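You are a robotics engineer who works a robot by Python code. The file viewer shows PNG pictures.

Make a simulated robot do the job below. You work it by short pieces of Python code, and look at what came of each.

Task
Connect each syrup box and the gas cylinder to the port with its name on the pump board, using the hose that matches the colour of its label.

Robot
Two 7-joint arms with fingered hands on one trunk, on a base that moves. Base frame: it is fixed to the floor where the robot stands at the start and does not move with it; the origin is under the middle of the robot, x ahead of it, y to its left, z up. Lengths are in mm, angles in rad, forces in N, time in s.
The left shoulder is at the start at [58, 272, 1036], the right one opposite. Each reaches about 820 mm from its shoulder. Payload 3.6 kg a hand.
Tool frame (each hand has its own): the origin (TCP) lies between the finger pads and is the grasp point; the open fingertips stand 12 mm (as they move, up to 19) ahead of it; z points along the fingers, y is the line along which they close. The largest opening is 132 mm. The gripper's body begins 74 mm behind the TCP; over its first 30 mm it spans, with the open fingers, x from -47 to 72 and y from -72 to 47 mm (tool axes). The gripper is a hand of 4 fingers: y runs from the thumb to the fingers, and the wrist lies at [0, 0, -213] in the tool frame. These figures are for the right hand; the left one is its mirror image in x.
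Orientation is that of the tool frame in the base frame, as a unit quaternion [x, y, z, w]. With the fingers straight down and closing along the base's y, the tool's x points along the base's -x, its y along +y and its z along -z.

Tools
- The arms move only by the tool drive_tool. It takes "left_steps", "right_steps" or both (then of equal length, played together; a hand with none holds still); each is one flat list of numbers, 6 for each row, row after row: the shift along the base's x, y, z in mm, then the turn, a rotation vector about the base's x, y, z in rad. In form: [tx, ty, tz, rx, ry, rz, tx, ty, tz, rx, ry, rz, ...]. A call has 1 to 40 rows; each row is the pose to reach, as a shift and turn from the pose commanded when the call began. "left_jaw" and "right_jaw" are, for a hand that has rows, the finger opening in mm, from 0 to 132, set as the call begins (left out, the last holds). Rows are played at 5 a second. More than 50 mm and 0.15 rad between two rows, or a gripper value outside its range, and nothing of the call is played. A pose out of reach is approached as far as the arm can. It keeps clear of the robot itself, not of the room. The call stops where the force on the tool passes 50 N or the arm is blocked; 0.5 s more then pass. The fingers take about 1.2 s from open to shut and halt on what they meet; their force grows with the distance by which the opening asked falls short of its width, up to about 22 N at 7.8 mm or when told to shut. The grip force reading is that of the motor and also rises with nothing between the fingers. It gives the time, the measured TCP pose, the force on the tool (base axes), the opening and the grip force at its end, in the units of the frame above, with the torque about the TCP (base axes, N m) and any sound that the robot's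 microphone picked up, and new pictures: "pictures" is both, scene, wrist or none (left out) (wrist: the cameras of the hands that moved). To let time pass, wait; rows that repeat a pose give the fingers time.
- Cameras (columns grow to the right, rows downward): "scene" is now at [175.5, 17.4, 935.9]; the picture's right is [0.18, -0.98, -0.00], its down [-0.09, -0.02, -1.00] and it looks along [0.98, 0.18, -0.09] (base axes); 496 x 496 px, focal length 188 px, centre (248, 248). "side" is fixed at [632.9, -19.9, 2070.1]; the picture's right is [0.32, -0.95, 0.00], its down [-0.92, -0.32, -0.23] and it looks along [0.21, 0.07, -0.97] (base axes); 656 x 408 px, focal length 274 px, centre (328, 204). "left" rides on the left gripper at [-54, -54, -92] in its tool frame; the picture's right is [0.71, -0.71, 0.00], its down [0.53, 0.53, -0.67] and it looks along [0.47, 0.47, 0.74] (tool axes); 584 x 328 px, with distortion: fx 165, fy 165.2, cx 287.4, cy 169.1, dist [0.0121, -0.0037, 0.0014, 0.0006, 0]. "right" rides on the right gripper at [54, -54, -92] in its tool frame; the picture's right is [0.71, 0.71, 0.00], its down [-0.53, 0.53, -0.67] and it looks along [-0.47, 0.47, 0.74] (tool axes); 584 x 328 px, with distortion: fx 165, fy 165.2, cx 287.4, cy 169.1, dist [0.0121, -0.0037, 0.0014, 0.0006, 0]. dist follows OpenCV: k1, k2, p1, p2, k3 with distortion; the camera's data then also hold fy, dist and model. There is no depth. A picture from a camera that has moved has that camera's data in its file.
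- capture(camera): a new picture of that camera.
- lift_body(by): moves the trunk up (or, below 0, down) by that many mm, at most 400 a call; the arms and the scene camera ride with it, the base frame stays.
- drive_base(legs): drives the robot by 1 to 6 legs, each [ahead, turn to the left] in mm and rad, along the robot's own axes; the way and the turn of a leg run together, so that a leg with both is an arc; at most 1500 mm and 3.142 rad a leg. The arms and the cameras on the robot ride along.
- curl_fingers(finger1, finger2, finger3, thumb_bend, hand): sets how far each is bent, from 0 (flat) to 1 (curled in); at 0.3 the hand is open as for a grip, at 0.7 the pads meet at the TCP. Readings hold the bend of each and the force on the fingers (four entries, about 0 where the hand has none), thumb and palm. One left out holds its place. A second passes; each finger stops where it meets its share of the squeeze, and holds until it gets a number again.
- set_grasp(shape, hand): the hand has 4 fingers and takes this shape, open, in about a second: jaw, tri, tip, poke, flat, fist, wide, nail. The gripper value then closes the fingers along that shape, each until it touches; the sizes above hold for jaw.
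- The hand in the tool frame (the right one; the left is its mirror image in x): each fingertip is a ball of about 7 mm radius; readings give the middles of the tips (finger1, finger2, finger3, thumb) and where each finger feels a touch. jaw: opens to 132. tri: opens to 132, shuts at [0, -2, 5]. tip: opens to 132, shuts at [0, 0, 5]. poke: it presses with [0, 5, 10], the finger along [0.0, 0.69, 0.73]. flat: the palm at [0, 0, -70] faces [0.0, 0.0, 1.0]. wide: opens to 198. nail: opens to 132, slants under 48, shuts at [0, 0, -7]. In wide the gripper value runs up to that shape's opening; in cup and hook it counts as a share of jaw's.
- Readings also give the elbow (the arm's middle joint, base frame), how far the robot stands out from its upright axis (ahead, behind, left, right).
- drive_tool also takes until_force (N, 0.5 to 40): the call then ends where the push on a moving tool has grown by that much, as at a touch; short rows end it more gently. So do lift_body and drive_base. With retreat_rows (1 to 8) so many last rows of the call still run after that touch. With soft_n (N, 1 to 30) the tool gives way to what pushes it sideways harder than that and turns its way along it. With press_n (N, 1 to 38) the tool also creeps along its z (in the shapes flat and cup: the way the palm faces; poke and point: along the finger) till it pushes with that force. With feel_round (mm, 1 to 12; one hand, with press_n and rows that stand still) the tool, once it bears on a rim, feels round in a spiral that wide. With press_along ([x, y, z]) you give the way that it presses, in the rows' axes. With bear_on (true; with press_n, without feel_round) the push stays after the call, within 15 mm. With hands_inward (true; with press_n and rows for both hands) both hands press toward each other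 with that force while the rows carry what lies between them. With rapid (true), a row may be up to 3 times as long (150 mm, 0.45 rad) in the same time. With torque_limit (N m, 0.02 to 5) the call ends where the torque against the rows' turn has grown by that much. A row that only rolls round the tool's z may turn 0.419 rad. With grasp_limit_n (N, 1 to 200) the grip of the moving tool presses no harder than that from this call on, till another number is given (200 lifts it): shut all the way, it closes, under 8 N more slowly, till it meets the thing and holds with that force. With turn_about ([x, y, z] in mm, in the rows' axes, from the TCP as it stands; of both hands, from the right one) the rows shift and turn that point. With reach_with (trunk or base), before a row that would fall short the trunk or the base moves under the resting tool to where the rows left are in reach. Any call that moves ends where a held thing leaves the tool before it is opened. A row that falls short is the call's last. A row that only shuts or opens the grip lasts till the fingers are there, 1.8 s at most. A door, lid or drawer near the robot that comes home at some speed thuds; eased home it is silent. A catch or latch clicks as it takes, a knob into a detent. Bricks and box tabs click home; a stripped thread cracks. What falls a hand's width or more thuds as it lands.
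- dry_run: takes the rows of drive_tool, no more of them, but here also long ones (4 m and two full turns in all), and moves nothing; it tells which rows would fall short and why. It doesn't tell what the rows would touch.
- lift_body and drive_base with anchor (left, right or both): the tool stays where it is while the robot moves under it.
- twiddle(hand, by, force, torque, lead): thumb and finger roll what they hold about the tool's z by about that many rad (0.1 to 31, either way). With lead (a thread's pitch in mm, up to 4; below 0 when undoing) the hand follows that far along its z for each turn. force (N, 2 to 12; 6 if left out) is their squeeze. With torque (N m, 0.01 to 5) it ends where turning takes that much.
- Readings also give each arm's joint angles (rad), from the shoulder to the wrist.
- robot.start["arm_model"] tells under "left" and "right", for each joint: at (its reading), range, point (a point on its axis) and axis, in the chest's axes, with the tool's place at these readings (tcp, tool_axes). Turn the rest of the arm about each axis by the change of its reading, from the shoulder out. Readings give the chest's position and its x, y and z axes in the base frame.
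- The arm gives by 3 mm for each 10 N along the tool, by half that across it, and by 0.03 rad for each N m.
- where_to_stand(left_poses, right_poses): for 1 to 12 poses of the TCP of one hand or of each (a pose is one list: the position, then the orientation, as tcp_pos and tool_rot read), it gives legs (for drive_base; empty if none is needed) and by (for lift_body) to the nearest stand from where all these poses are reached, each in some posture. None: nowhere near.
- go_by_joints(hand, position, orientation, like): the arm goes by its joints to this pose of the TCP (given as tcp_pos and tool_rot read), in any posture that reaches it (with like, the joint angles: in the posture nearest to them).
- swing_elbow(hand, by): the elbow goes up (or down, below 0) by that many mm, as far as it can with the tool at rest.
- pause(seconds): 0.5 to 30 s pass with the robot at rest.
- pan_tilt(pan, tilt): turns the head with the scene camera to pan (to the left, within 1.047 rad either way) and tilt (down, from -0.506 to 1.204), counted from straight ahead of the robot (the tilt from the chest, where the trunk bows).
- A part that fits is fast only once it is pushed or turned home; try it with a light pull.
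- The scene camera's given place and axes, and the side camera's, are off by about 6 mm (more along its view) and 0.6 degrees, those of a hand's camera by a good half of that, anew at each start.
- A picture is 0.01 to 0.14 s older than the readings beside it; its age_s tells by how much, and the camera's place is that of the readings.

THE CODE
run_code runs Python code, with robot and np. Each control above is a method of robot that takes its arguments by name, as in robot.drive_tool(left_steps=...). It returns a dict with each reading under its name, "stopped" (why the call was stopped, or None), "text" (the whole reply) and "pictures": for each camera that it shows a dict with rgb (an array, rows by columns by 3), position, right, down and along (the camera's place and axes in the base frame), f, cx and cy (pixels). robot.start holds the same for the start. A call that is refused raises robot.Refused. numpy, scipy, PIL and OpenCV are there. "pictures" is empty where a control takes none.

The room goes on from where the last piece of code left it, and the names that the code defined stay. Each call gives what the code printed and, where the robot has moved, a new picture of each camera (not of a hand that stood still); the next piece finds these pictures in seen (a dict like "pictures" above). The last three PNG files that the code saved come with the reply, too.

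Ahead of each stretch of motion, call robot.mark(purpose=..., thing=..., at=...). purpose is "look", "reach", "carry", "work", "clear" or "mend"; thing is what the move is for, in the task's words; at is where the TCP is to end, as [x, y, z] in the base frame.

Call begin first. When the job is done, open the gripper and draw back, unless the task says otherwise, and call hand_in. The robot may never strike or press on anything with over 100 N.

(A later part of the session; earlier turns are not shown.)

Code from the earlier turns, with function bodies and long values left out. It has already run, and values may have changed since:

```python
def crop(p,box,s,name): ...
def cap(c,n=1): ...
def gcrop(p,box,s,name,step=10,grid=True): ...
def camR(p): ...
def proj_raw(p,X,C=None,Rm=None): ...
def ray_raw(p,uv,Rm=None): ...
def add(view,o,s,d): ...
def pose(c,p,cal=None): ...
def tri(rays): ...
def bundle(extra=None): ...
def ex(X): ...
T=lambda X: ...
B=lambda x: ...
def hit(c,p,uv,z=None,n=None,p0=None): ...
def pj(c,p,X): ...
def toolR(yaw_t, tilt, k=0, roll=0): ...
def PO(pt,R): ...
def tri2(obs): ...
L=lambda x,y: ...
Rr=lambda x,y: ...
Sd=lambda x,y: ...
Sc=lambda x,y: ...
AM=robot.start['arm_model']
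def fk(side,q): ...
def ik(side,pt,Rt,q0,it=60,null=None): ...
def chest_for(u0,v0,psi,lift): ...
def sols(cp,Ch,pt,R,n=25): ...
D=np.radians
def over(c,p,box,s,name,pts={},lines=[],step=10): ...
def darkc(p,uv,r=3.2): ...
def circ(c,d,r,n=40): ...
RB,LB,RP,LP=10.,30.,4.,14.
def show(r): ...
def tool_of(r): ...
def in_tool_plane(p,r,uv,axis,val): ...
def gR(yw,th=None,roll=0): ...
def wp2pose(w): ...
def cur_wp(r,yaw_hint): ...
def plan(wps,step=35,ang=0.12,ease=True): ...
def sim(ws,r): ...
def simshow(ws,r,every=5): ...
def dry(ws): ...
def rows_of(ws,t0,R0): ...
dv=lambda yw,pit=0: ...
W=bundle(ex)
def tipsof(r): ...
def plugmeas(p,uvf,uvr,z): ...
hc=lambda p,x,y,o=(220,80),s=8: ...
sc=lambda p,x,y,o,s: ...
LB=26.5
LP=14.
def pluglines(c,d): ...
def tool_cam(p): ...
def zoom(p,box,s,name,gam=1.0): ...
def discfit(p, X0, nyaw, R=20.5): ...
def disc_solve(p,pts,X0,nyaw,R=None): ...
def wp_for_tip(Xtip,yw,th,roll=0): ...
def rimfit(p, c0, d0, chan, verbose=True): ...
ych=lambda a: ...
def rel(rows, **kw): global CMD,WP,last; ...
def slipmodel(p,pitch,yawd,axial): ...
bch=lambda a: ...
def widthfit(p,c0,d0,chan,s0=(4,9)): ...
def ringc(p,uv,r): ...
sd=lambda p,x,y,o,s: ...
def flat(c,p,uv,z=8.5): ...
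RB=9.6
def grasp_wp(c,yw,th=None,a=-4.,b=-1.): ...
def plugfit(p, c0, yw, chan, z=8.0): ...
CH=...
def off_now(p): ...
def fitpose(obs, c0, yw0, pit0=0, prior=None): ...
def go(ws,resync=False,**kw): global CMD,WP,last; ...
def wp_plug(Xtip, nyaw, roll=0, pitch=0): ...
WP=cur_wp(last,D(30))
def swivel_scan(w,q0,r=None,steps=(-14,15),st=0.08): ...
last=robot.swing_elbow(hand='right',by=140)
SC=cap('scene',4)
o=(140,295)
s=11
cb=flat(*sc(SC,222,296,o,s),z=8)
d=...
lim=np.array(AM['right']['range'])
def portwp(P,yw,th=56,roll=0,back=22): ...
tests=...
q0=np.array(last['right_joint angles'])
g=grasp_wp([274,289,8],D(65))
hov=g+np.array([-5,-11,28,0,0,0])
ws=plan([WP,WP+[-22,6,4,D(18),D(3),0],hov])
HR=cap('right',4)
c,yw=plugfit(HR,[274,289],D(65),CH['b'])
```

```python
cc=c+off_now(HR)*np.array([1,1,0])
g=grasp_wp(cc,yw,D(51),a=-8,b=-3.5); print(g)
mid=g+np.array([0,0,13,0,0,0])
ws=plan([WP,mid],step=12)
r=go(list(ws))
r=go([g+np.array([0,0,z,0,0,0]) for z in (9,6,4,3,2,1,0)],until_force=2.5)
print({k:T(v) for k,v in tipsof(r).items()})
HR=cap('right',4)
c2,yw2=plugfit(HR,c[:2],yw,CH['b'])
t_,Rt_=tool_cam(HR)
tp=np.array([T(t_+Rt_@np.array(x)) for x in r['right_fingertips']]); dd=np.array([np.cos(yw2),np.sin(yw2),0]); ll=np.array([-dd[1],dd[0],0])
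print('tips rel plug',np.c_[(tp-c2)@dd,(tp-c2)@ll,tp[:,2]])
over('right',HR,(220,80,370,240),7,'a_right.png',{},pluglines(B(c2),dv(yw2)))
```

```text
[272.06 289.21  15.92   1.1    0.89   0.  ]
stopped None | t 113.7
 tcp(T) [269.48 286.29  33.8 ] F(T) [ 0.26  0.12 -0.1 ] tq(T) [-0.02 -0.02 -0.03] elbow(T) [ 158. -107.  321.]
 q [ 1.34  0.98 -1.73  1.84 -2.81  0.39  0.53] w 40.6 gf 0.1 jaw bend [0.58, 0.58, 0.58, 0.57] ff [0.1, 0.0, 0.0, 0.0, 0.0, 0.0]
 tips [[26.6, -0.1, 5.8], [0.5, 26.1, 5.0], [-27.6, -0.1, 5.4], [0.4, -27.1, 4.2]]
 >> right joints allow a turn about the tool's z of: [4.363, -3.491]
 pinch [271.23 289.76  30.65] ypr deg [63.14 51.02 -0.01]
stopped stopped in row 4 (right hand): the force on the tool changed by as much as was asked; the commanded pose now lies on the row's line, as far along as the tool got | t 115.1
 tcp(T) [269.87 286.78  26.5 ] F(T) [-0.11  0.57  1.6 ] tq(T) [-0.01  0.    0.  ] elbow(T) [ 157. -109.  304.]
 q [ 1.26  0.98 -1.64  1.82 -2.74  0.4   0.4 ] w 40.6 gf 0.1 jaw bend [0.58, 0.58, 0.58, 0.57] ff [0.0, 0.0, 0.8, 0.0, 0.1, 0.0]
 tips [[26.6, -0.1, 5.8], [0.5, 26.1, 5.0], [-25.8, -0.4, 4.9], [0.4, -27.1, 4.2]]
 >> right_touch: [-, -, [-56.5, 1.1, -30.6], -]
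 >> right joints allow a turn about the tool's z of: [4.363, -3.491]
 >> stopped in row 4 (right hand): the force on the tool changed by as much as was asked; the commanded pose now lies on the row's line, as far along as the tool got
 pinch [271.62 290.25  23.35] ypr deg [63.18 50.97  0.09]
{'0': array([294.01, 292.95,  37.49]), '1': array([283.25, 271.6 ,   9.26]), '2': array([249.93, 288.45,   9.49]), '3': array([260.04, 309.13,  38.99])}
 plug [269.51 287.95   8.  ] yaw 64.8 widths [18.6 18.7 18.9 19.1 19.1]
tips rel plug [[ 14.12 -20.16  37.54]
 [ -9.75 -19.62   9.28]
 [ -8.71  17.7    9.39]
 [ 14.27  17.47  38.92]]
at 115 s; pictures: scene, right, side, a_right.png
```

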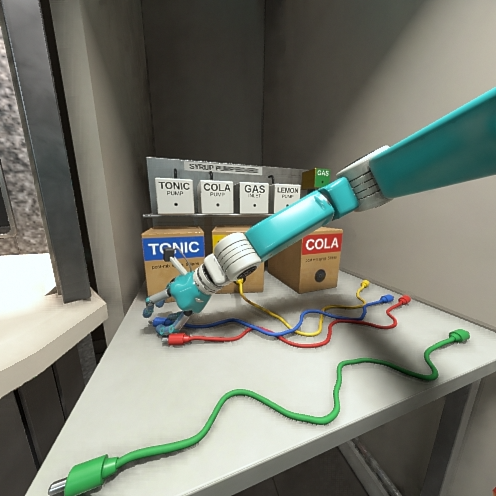

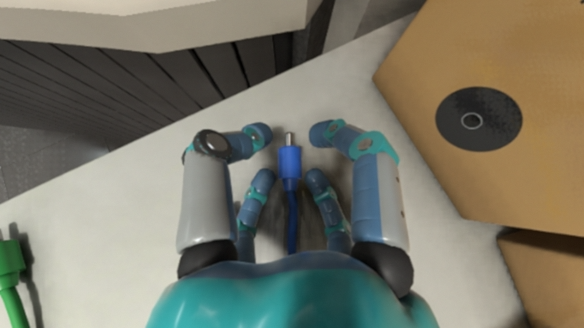

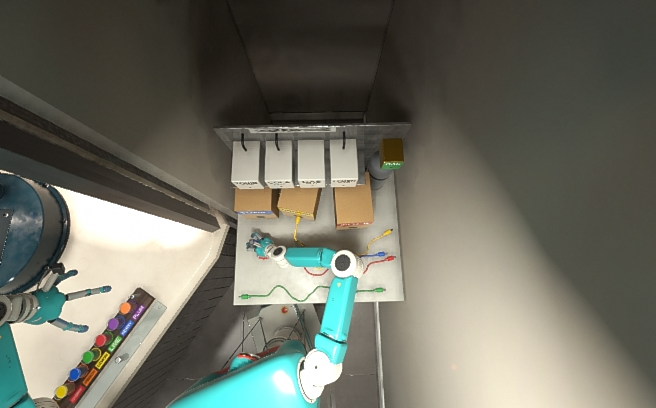

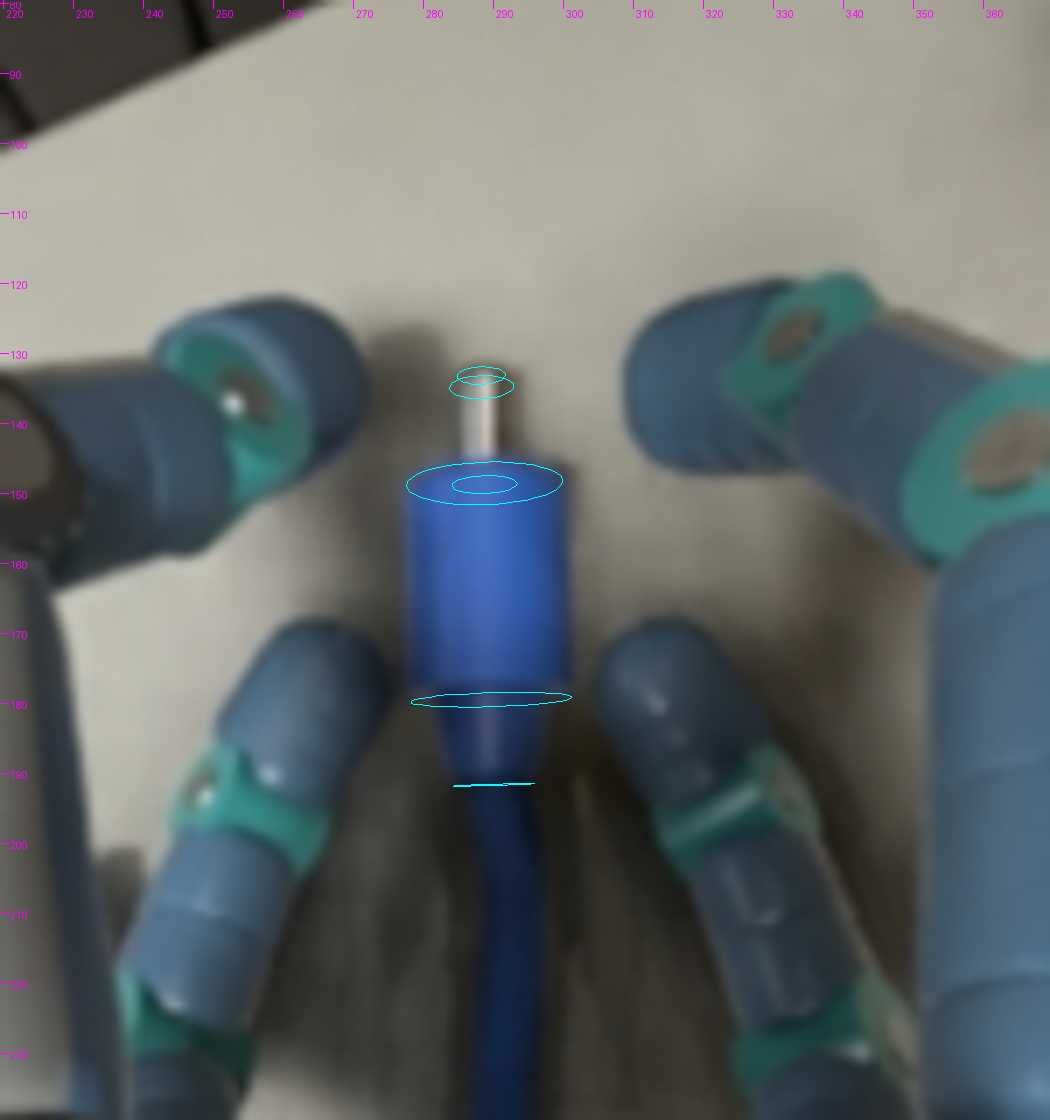

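```python
print(T(t_+Rt_@np.array([-56.5,1.1,-30.6])))
SC=cap('scene',6)
o=(140,295);s=11
gcrop(SC,(140,295,240,360),11,'a_scene.png',10)
```

```text
[212.46 259.48  13.97]
at 115 s; pictures: a_scene.png
```

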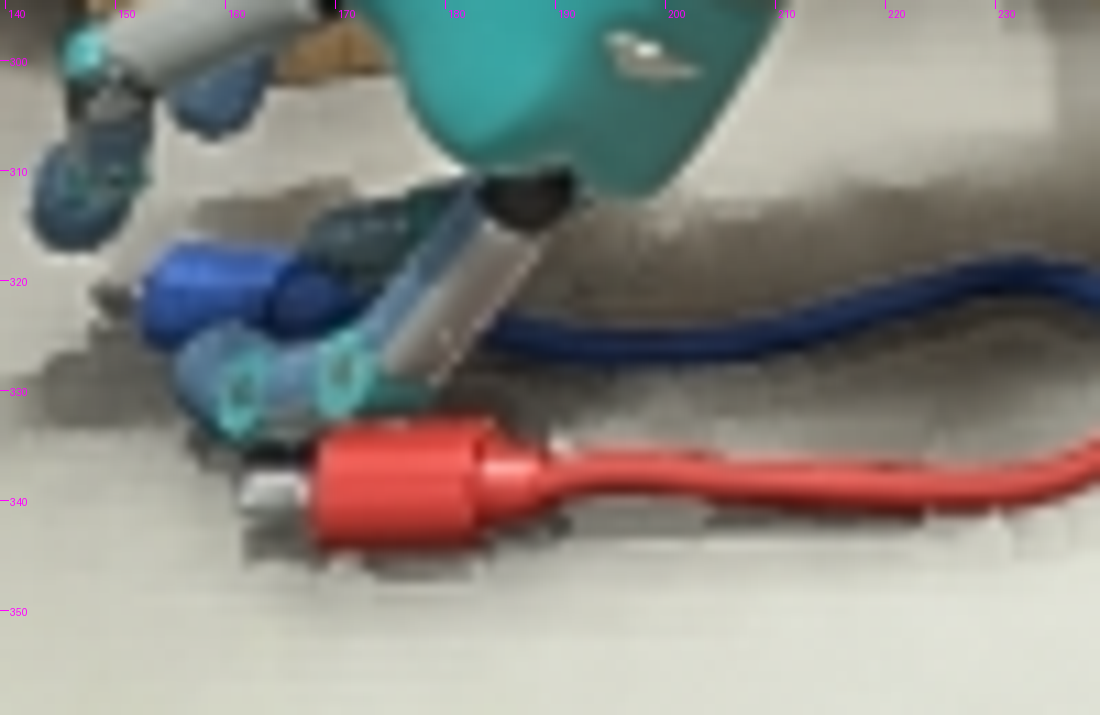

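```python
w0=WP.copy(); dd=np.array([np.cos(w0[3]),np.sin(w0[3]),0]); ll=np.array([-dd[1],dd[0],0])
def off(w,f=0,l=0,z=0,y=0,t=0,ro=0):
    d_=np.array([np.cos(w[3]),np.sin(w[3]),0]); l_=np.array([-d_[1],d_[0],0])
    return w+np.r_[f*d_+l*l_+[0,0,z],D(y),D(t),D(ro)]
r=go([off(w0,0.3,-3,0.5,1),off(w0,0.6,-6,-1,2),off(w0,0.6,-6,-3,2),off(w0,0.6,-6,-4.5,2),off(w0,0.6,-6,-6,2),off(w0,0.6,-6,-7,2),off(w0,0.6,-6,-8,2)],until_force=3)
def relplug(r,c0,yw0,ch,name='a_right.png'):
    global HR
    HR=cap('right',4)
    c2,yw2=plugfit(HR,c0[:2],yw0,CH[ch])
    t_,Rt_=tool_cam(HR)
    tp=np.array([T(t_+Rt_@np.array(x)) for x in r['right_fingertips']]); dd=np.array([np.cos(yw2),np.sin(yw2),0]); ll=np.array([-dd[1],dd[0],0])
    print('tips rel plug',np.c_[(tp-c2)@dd,(tp-c2)@ll,tp[:,2]])
    over('right',HR,(220,80,370,240),7,name,{},pluglines(B(c2),dv(yw2)))
    return c2,yw2
c2,yw2=relplug(r,c2-5*ll,yw2,'b')
```

```text
stopped stopped in row 6 (right hand): the force on the tool changed by as much as was asked; the commanded pose now lies on the row's line, as far along as the tool got | t 116.8
 tcp(T) [275.68 282.59  23.  ] F(T) [ 0.06 -0.13  0.7 ] tq(T) [ 0.03 -0.04 -0.01] elbow(T) [ 154. -116.  293.]
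 q [ 1.23  0.98 -1.61  1.78 -2.62  0.35  0.24] w 40.7 gf 0.1 jaw bend [0.58, 0.58, 0.58, 0.57] ff [0.0, 0.7, 0.2, 0.0, 0.1, 0.1]
 tips [[26.6, -0.1, 5.8], [0.5, 26.1, 5.0], [-25.8, -0.4, 4.9], [0.4, -27.1, 4.2]]
 >> right_touch: [-, [-4.3, 30.6, 8.8], -, -]
 >> right joints allow a turn about the tool's z of: [4.538, -3.491]
 >> stopped in row 6 (right hand): the force on the tool changed by as much as was asked; the commanded pose now lies on the row's line, as far along as the tool got
 pinch [277.3  286.11  19.84] ypr deg [65.08 50.76  0.21]
 plug [274.11 286.39   8.  ] yaw 64.0 widths [18.7 18.7 18.8 19.  19.1]
tips rel plug [[ 14.19 -21.48  33.51]
 [ -9.79 -21.9    5.35]
 [-10.4   15.43   5.59]
 [ 12.68  16.12  35.03]]
at 117 s; pictures: scene, right, side, a_right.png
```

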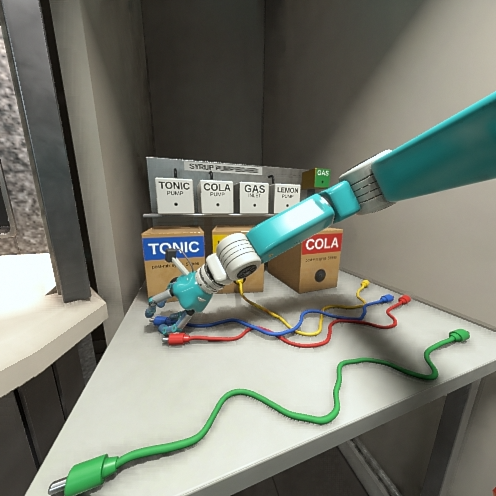

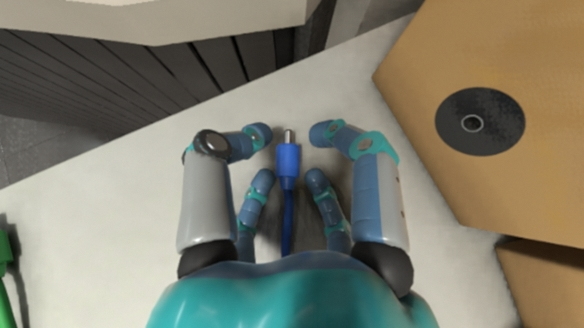

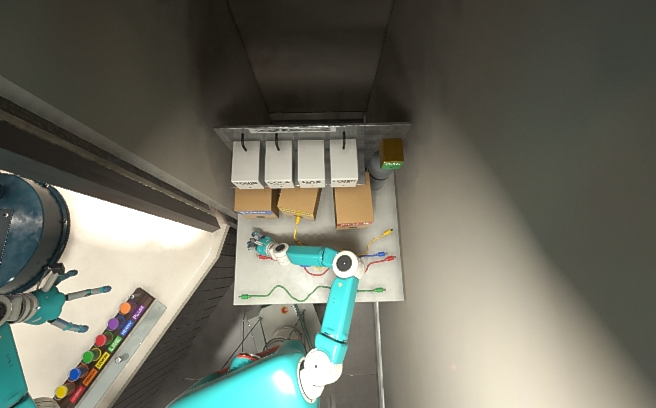

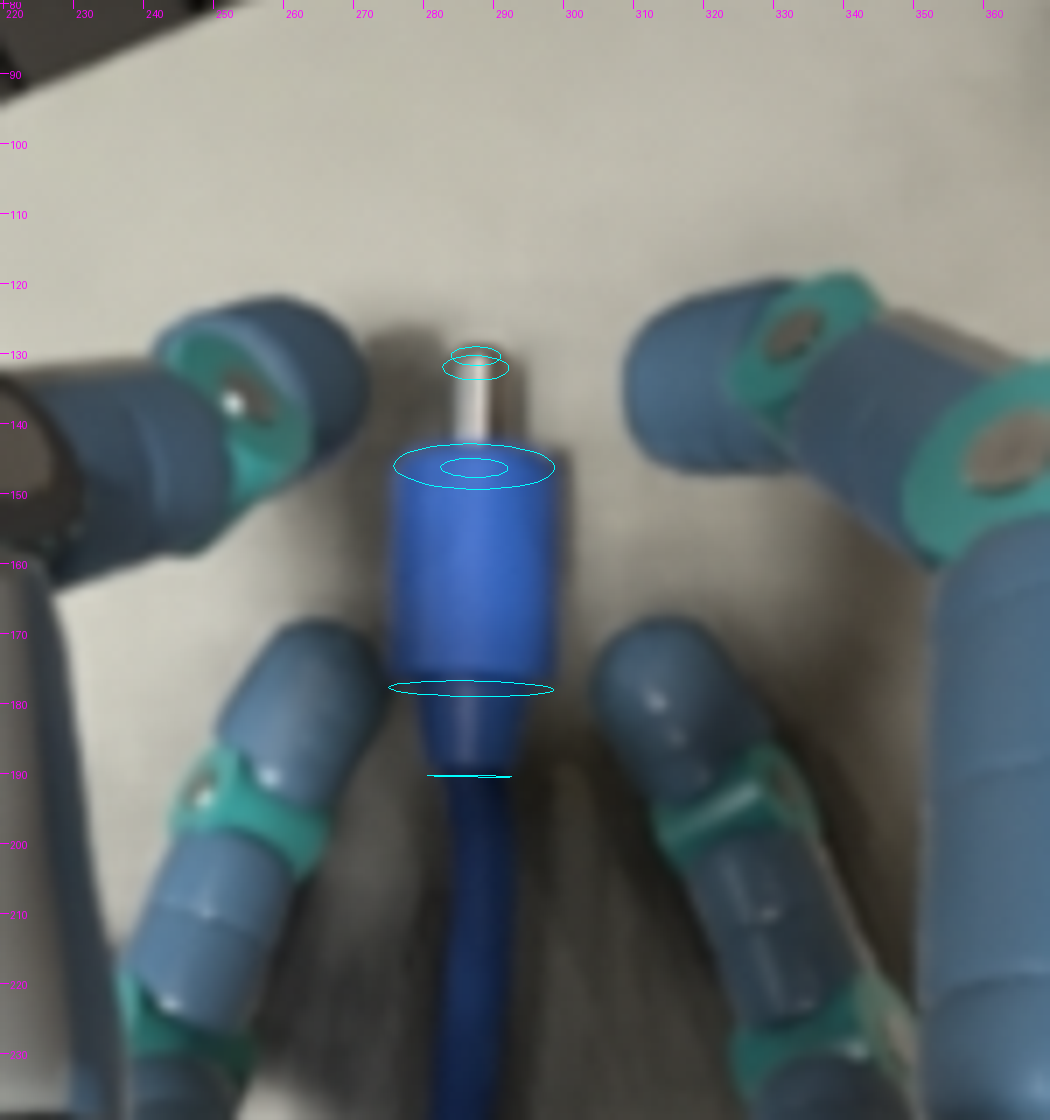

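```python
w0=WP.copy()
r=go([off(w0,2,1.5,-0.5),off(w0,2.5,2,-3)])
r=go([off(w0,2.5,2,-4)]*4,right_jaw=0,grasp_limit_n=12)
def tipinfo(r):
    tp=np.array(r['right_fingertips']); xs=(tp[:,0]-tp[:,1])/np.sqrt(2); ys=(tp[:,0]+tp[:,1])/np.sqrt(2)
    print(" tips x',y',z",np.c_[xs,ys,tp[:,2]].round(1).tolist(),'lower dist %.1f'%np.linalg.norm(tp[1]-tp[2]))
tipinfo(r)
c2,yw2=relplug(r,c2,yw2,'b')
```

```text
stopped None | t 117.8
 tcp(T) [275.17 287.26  22.4 ] F(T) [-0.14 -2.08  5.3 ] tq(T) [-0.08  0.01 -0.01] elbow(T) [ 154. -114.  287.]
 q [ 1.2   0.98 -1.56  1.78 -2.58  0.37  0.18] w 39.8 gf 0.1 jaw bend [0.58, 0.59, 0.59, 0.57] ff [0.1, 3.4, 2.2, 0.0, 0.1, 0.0]
 tips [[26.6, -0.1, 5.8], [-0.1, 25.5, 5.5], [-25.6, -0.2, 5.0], [0.4, -27.1, 4.2]]
 >> right_touch: [-, [-4.1, 29.7, 8.8], [-29.8, 3.8, 8.9], -]
 >> right joints allow a turn about the tool's z of: [4.538, -3.491]
 pinch [276.82 290.77  19.24] ypr deg [64.88 50.77  0.02]
stopped None | t 119.1
 tcp(T) [274.88 287.05  19.3 ] F(T) [0.67 0.07 4.5 ] tq(T) [-0.02 -0.03  0.  ] elbow(T) [ 152. -117.  286.]
 q [ 1.2   0.97 -1.56  1.78 -2.58  0.37  0.18] w 16.8 gf 0.0 jaw bend [0.67, 0.62, 0.62, 0.67] ff [0.1, 3.7, 3.5, 0.0, 0.0, 0.0]
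 tips [[12.3, 0.1, 6.3], [0.1, 21.2, 3.4], [-20.4, -0.3, 5.0], [0.0, -11.4, 5.1]]
 >> right_mean force: [-0.41, -0.25, 3.91]
 >> right_touch: [-, [-4.0, 21.5, 5.7], [-22.4, 3.5, 7.5], -]
 >> right joints allow a turn about the tool's z of: [4.538, -3.491]
 pinch [276.5  290.58  16.15] ypr deg [65.14 50.9   0.23]
 tips x',y',z [[8.6, 8.8, 6.3], [-14.9, 15.1, 3.4], [-14.2, -14.6, 5.0], [8.1, -8.1, 5.1]] lower dist 29.7
 plug [274.58 292.48   8.  ] yaw 60.1 widths [18.5 22.9 17.7 12.9 24.9]
tips rel plug [[  5.28 -10.29  22.52]
 [-11.22 -18.     6.06]
 [-12.1   11.74   5.66]
 [  2.54   6.37  22.87]]
at 119 s; pictures: scene, right, side, a_right.png
```

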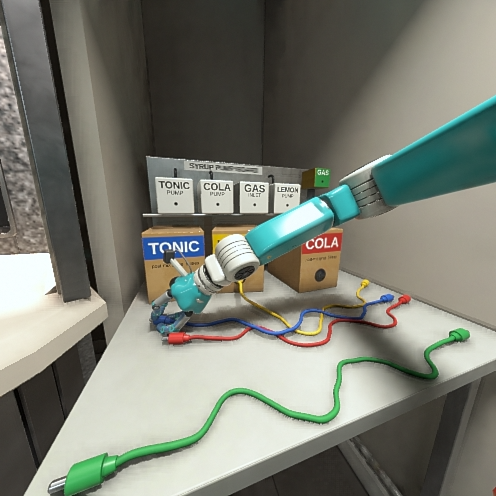

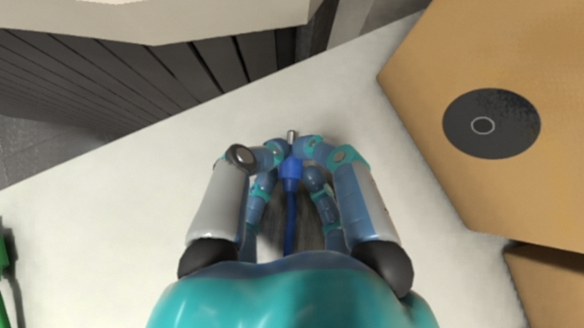

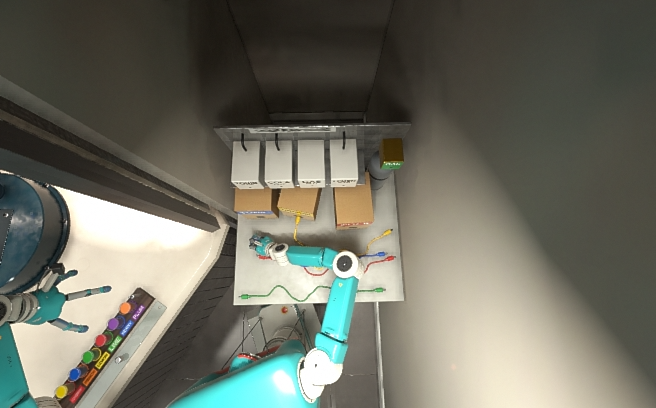

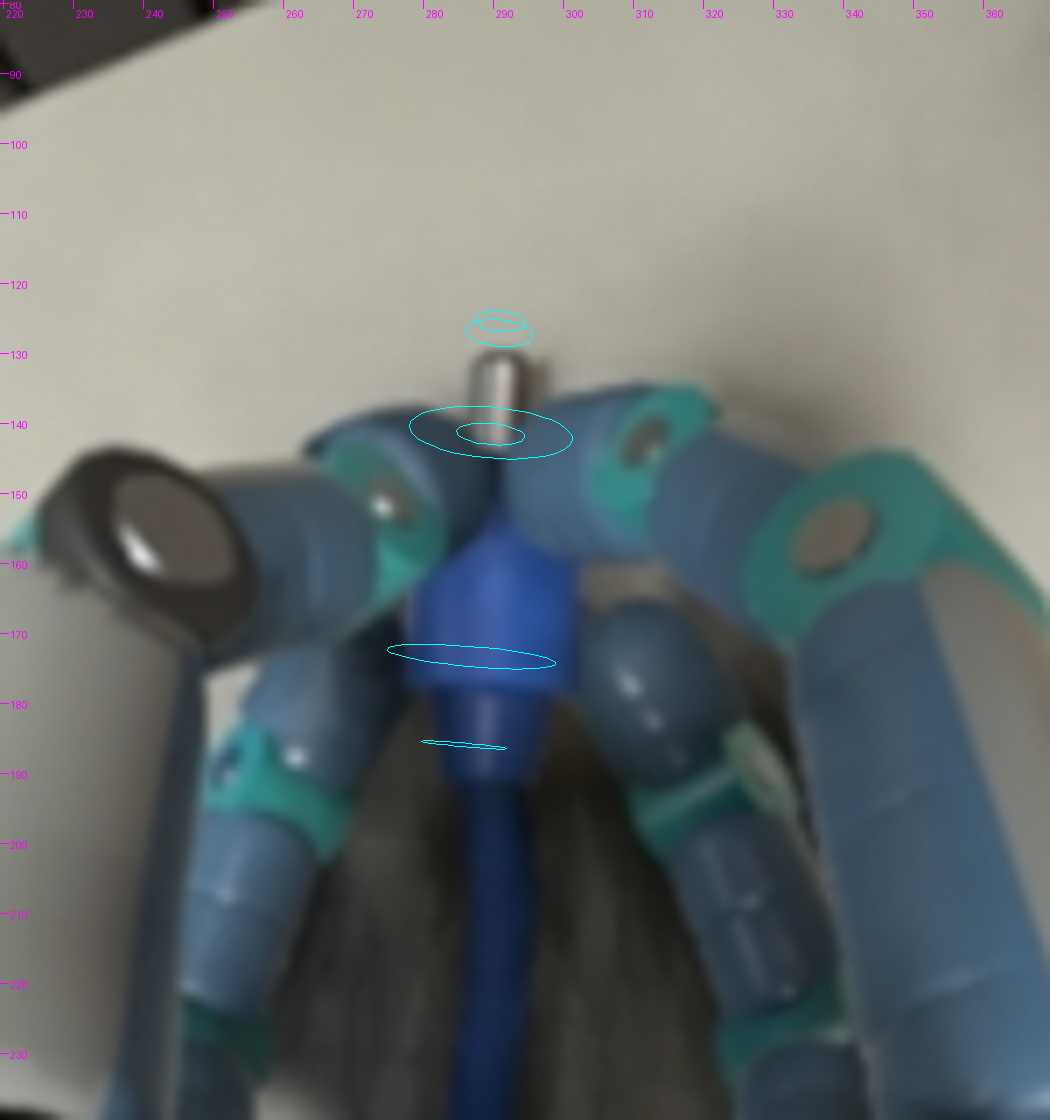

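```python
HL=HR
c0,d0=fitpose([('right',HL,(290.8,130.6),27.25,0.3),('right',HL,(289.7,179.8),-13.25,0.5)],c2,yw2,0,prior=lambda x:[(x[2]-8)/0.1,x[4]/0.003])
t_,Rt_=tool_cam(HL); tipT0=Rt_.T@(c0+27.25*d0-t_); dT0=Rt_.T@d0; print('tipT0',tipT0,dT0)
robot.mark(purpose='carry',thing='blue hose plug to the TONIC box port',at=[float(x) for x in wp2pose(portwp((381,255,46),0))[0]])
w0=WP.copy()
w1=w0+np.array([8,-8,38,D(-15),D(2),0])
ws=[w0,off(w0,0,0,1),off(w0,0,0,4),off(w0,0,0,10)]+list(plan([off(w0,0,0,10),w1],step=12,ease=False))
r=go(ws); tipinfo(r)
HR=cap('right',4); SC=cap('scene',6)
t_,Rt_=tool_cam(HR); cp=t_+Rt_@(tipT0-27.25*dT0); dp=Rt_@dT0
over('right',HR,(250,110,330,210),11,'a_right.png',{},pluglines(cp,dp))
u=pj('scene',SC,cp)[0]; bx=(int(u[0])-30,int(u[1])-25,int(u[0])+40,int(u[1])+25); print(bx)
over('scene',SC,bx,16,'a_scene.png',{},pluglines(cp,dp))
gcrop(SC,bx,16,'a_scene2.png')
```

```text
centre [273.71 288.12   8.01] yaw 63.6 pitch 0.0 sd [0.27 0.23 0.1  0.66 0.17] res [-0.   0.6  0.  -0.9  0.1  0.1]
tipT0 [ 6.3  -6.51 29.86] [ 0.46 -0.43  0.78]
stopped None | t 121.1
 tcp(T) [281.64 279.41  56.9 ] F(T) [ 0.27  0.43 -0.9 ] tq(T) [-0.   -0.03  0.04] elbow(T) [ 143. -128.  263.]
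 q [ 1.08  0.98 -1.34  1.93 -2.74  0.74  0.4 ] w 14.3 gf 8.7 jaw bend [0.71, 0.63, 0.63, 0.68] ff [0.0, 7.4, 7.4, 0.0, 0.0, 0.0]
 tips [[6.4, 0.0, 3.9], [0.1, 19.4, 4.1], [-19.7, 1.1, 3.8], [-0.3, -5.7, 3.7]]
 >> right_touch: [-, [-1.5, 15.3, 3.6], [-15.5, 2.0, 3.6], -]
 >> right joints allow a turn about the tool's z of: [4.189, -3.665]
 pinch [284.22 282.46  53.88] ypr deg [49.73 52.9  -0.02]
 tips x',y',z [[4.5, 4.5, 3.9], [-13.6, 13.8, 4.1], [-14.7, -13.2, 3.8], [3.8, -4.2, 3.7]] lower dist 27.0
(132, 278, 202, 328)
at 121 s; pictures: scene, right, side, a_right.png, a_scene.png, a_scene2.png
```

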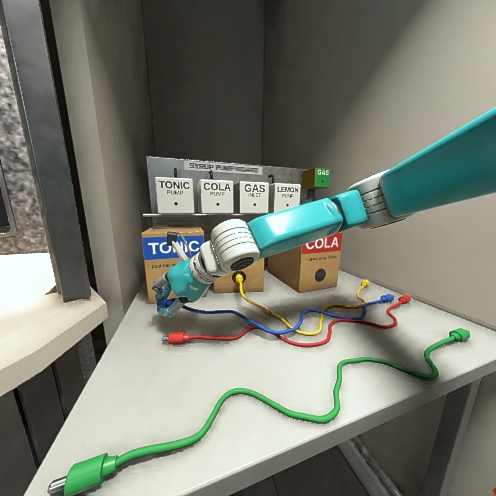

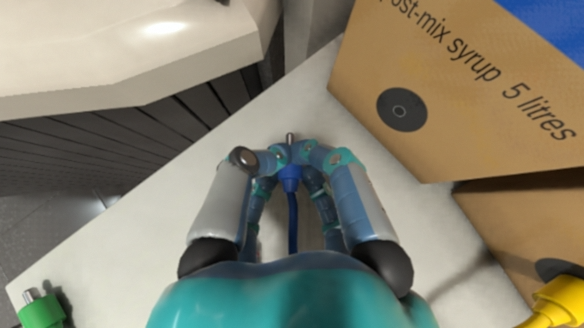

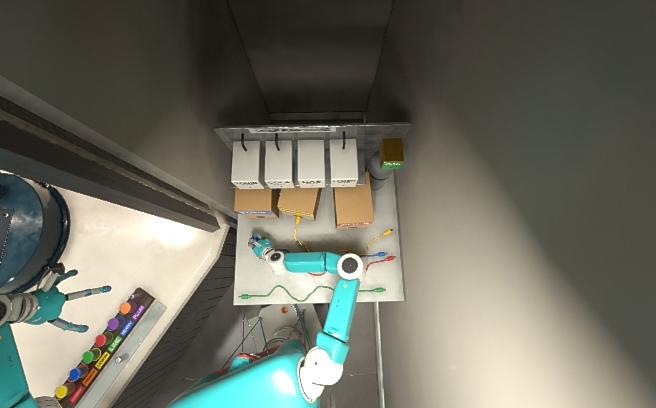

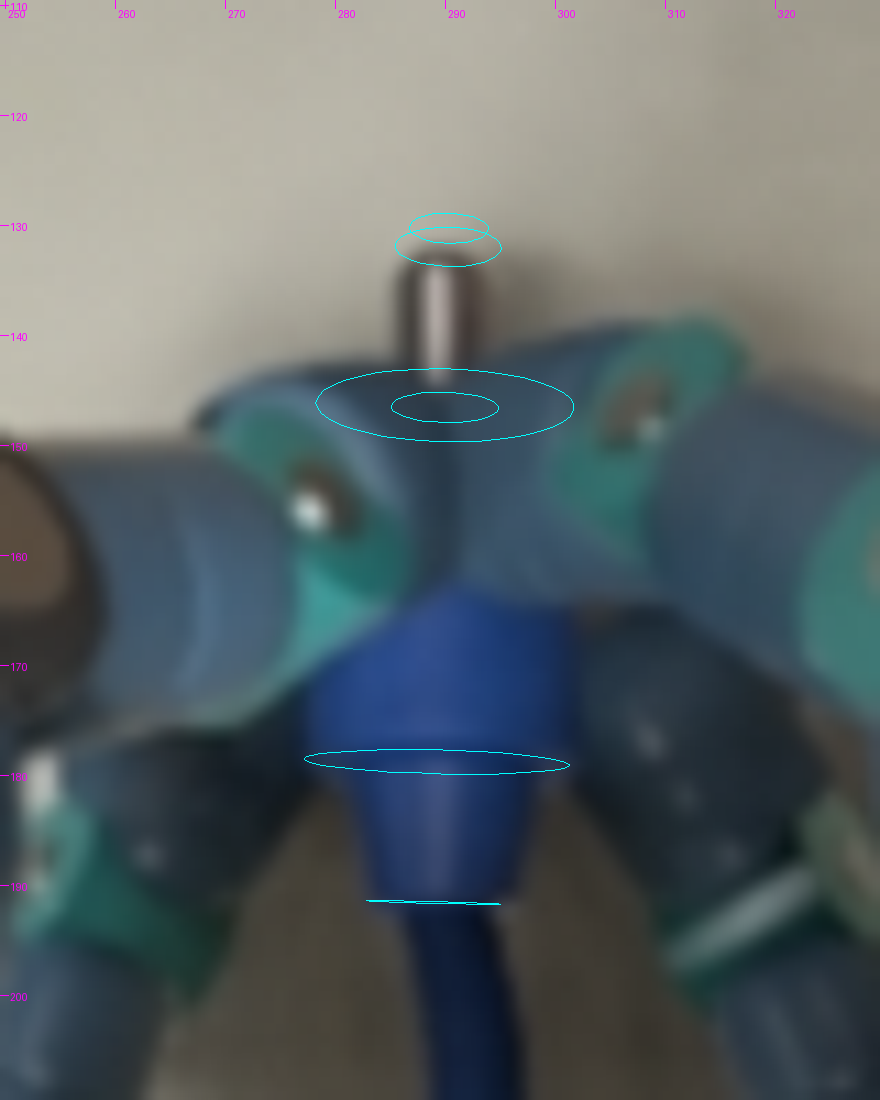

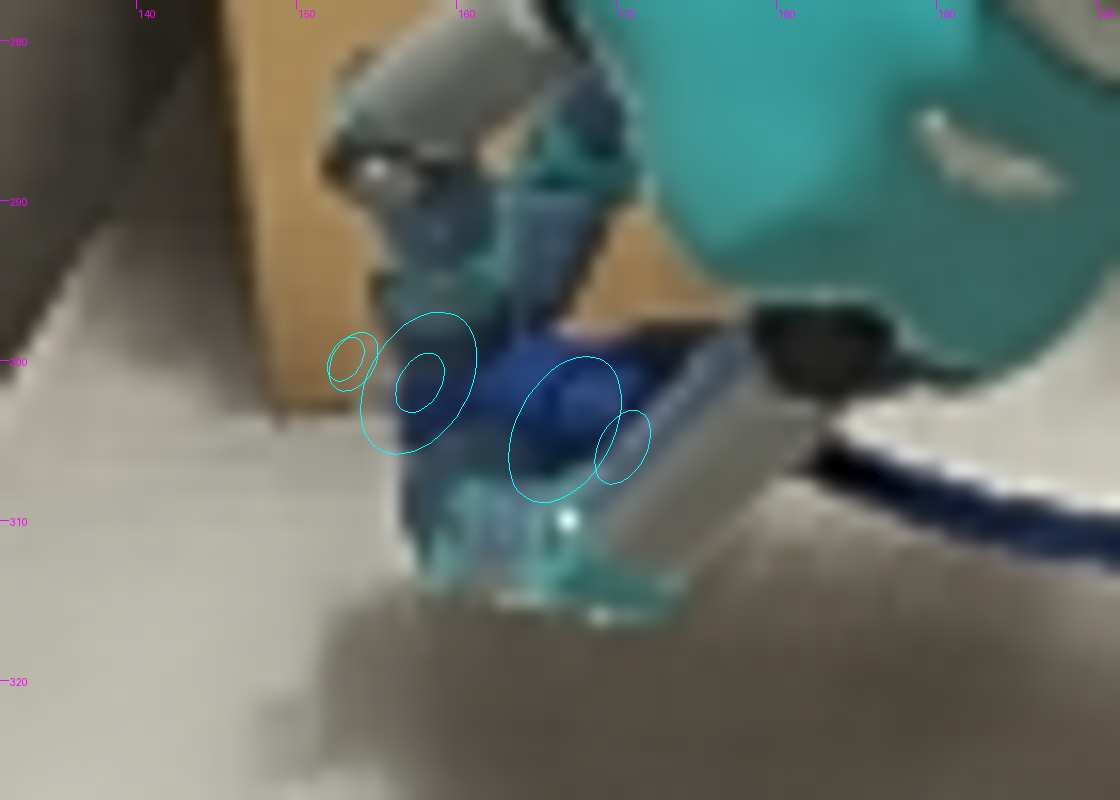

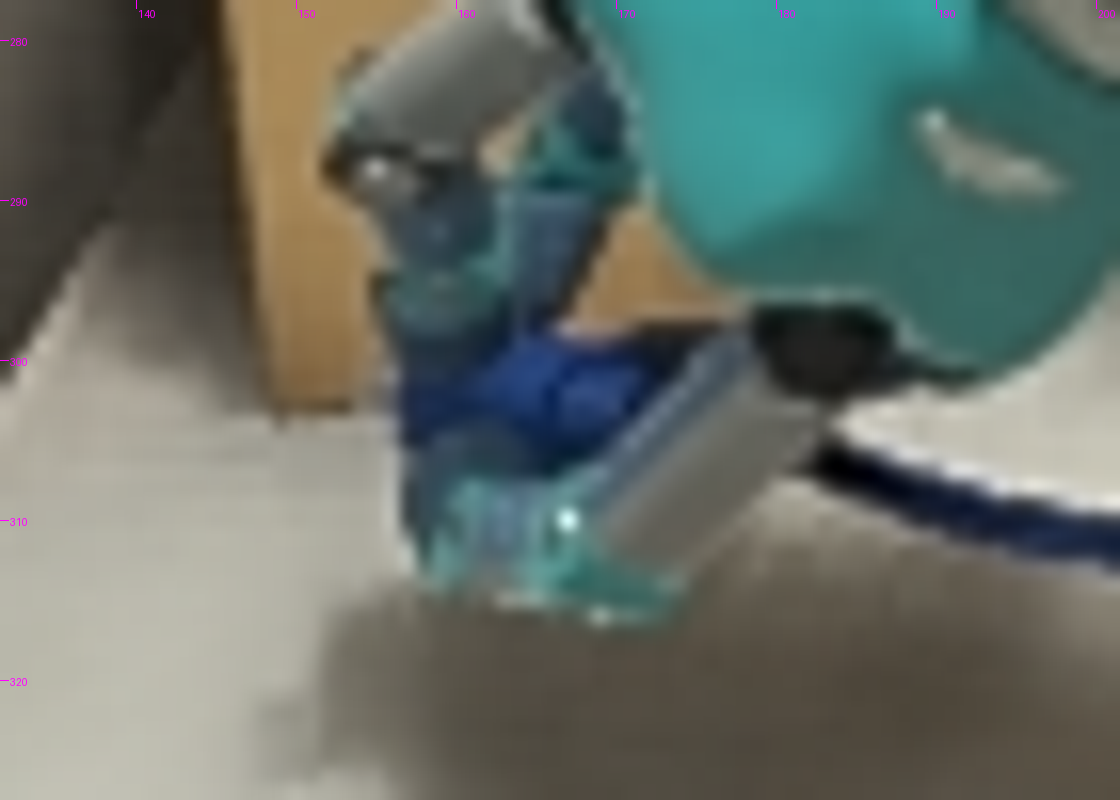

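```python
SC=cap('scene',16); HR=cap('right',12)
t_,Rt_=tool_cam(HR)
tp=[t_+Rt_@np.array(x) for x in r['right_fingertips']]
def ball(cam,p,X,R=7):
    C,_=pose(cam,p); d=X-C; return circ(X,d/np.linalg.norm(d),R)
q=dict(SC); q['rgb']=(255*(SC['rgb']/255.)**0.6).astype(np.uint8)
over('scene',q,(145,285,190,320),25,'a_scene.png',{},[ball('scene',SC,X) for X in tp])
q2=dict(HR); q2['rgb']=(255*(HR['rgb']/255.)**0.6).astype(np.uint8)
over('right',q2,(250,110,330,210),11,'a_right.png',{},[ball('right',HR,X) for X in tp])
gcrop(q,(145,285,190,320),25,'a_scene2.png',5)
```

```text
at 121 s; pictures: a_scene.png, a_right.png, a_scene2.png
```

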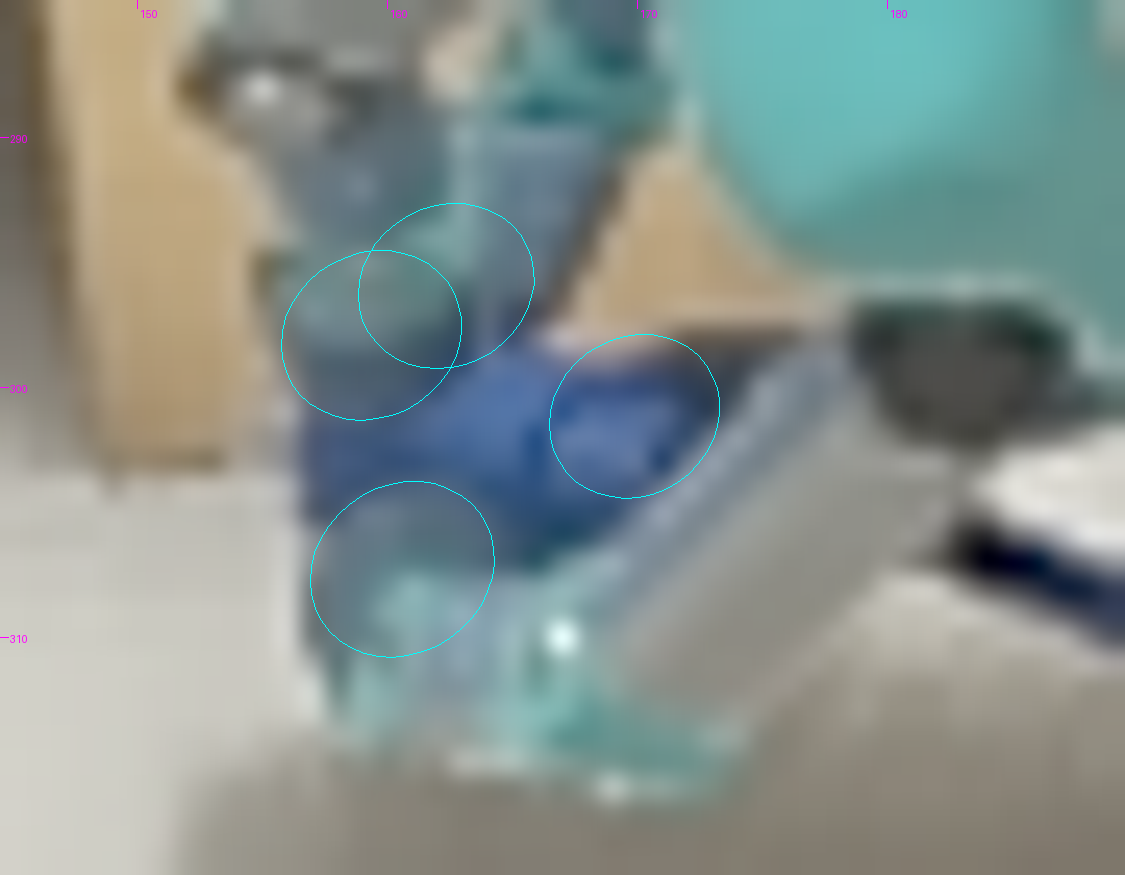

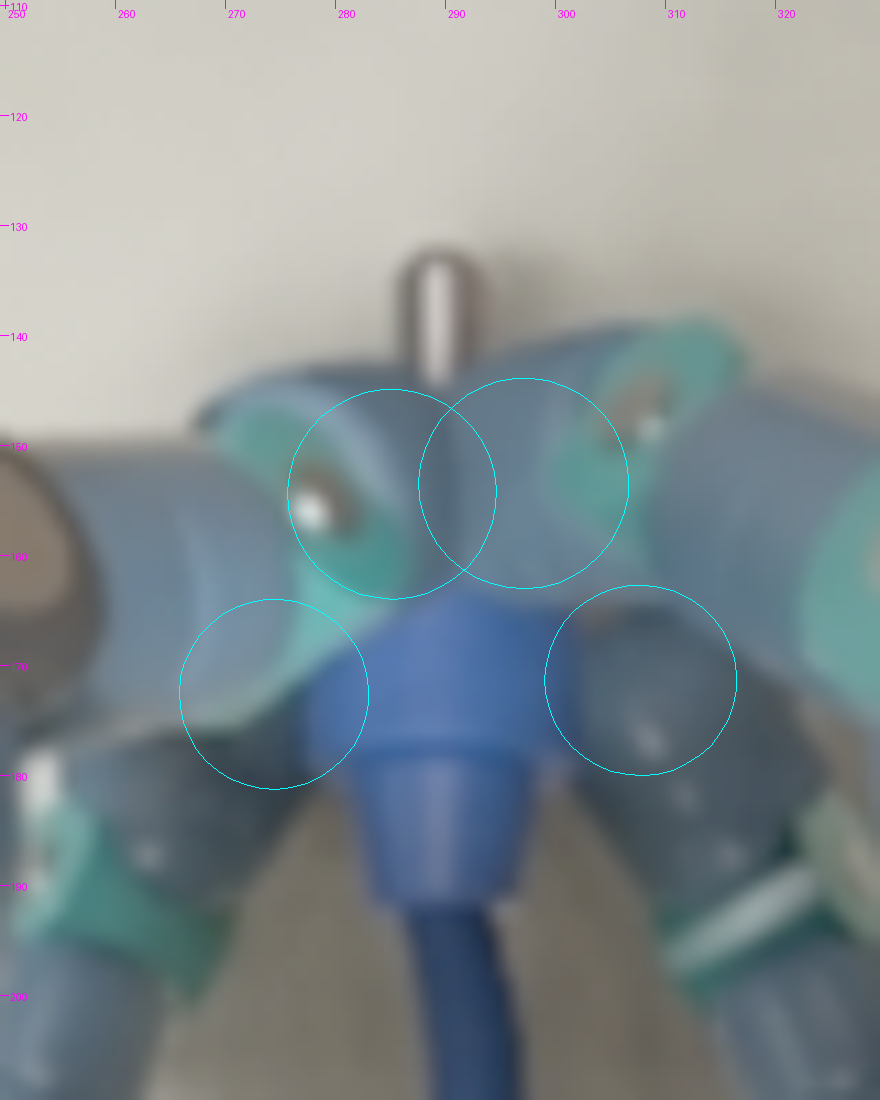

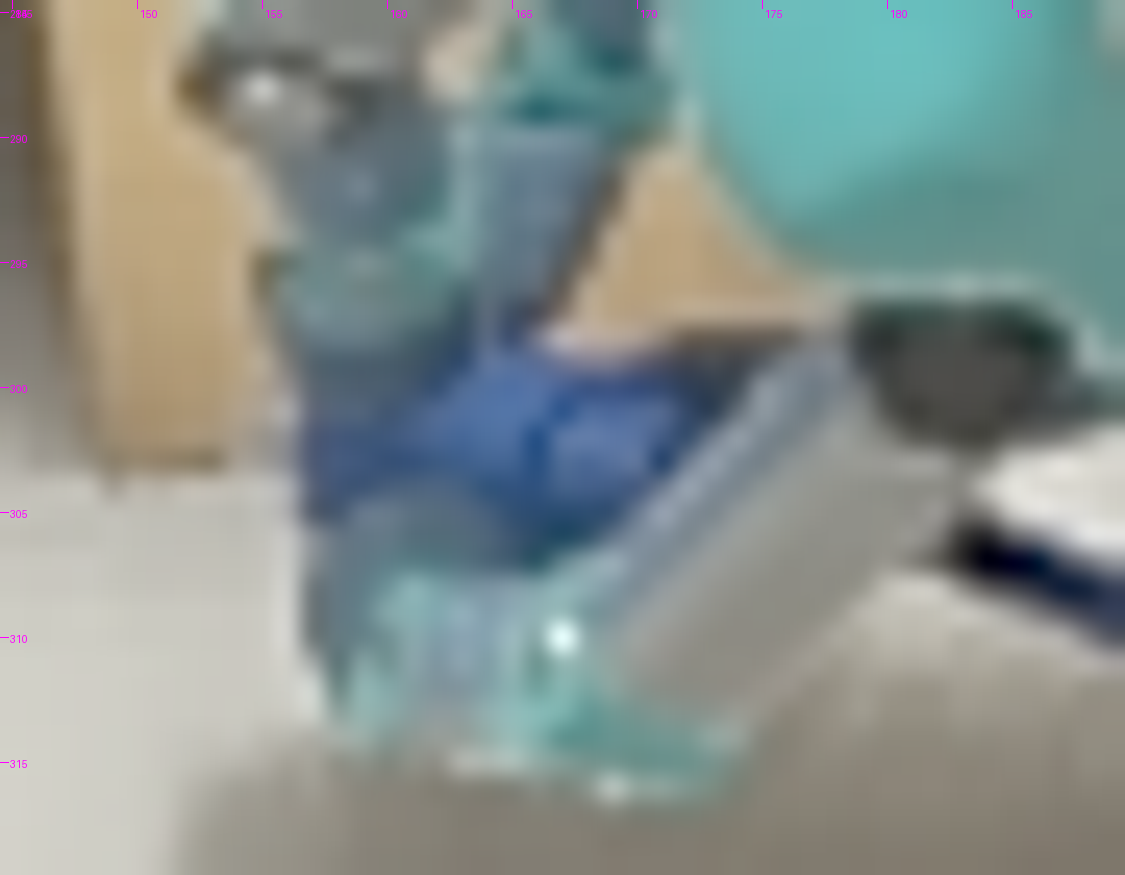

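```python
obs=[('right',HR,(289.4,133.4),27.25,0.3),('right',HR,(289.6,179.2),-13.25,0.5),('right',HR,(290,192),-23.25,0.5),
 ('scene',SC,(171.6,302.4),-23.25,0.5),('scene',SC,(167.7,302.5),-13.25,0.5),('scene',SC,(155.3,302.6),27.25,1.0)]
c1,d1=fitpose(obs,T(cp),D(50),0)
over('scene',q,(145,285,190,320),25,'a_scene.png',{},pluglines(c1,d1))
over('right',q2,(250,110,330,210),11,'a_right.png',{},pluglines(c1,d1))
tipT=Rt_.T@(c1+27.25*d1-t_); dTl=Rt_.T@d1; print(tipT,dTl,'level tilt',np.degrees(np.arctan2(dTl[2],(dTl[0]-dTl[1])/np.sqrt(2))))
for i,X in enumerate(tp):
    v=X-c1; a=v@d1; print(i,'a %.1f dist %.1f'%(a,np.linalg.norm(v-a*d1)),'up %.1f'%((v-a*d1)[2]))
for p in (HL,HR):
    pts=discfit(p,W['bT'],0,21); x,sg=disc_solve(p,pts,W['bT'],D(-0.3),R=21.3); print(T(x[:3]),x[3],sg,len(pts))
```

```text
centre [281.67 281.35  47.95] yaw 50.2 pitch -9.9 sd [0.23 0.22 0.69 0.45 0.96] res [ 0.1  0.2  0.6  0.   0.   0.4 -1.3  0.3 -0.6 -0.2 -1.6 -0.7]
[ 3.42 -5.22 30.6 ] [ 0.32 -0.32  0.89] level tilt 62.935394631806346
0 a 2.7 dist 12.2 up 10.6
1 a -5.4 dist 15.9 up -5.5
2 a -6.0 dist 13.6 up -6.2
3 a 2.3 dist 10.6 up 10.1
[380.74 254.34  46.1 ] 21.299962189558915 0.20958949665895765 47
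[381.61 256.34  45.68] 21.29991496891 0.32307271102706625 47
at 121 s; pictures: a_scene.png, a_right.png
```

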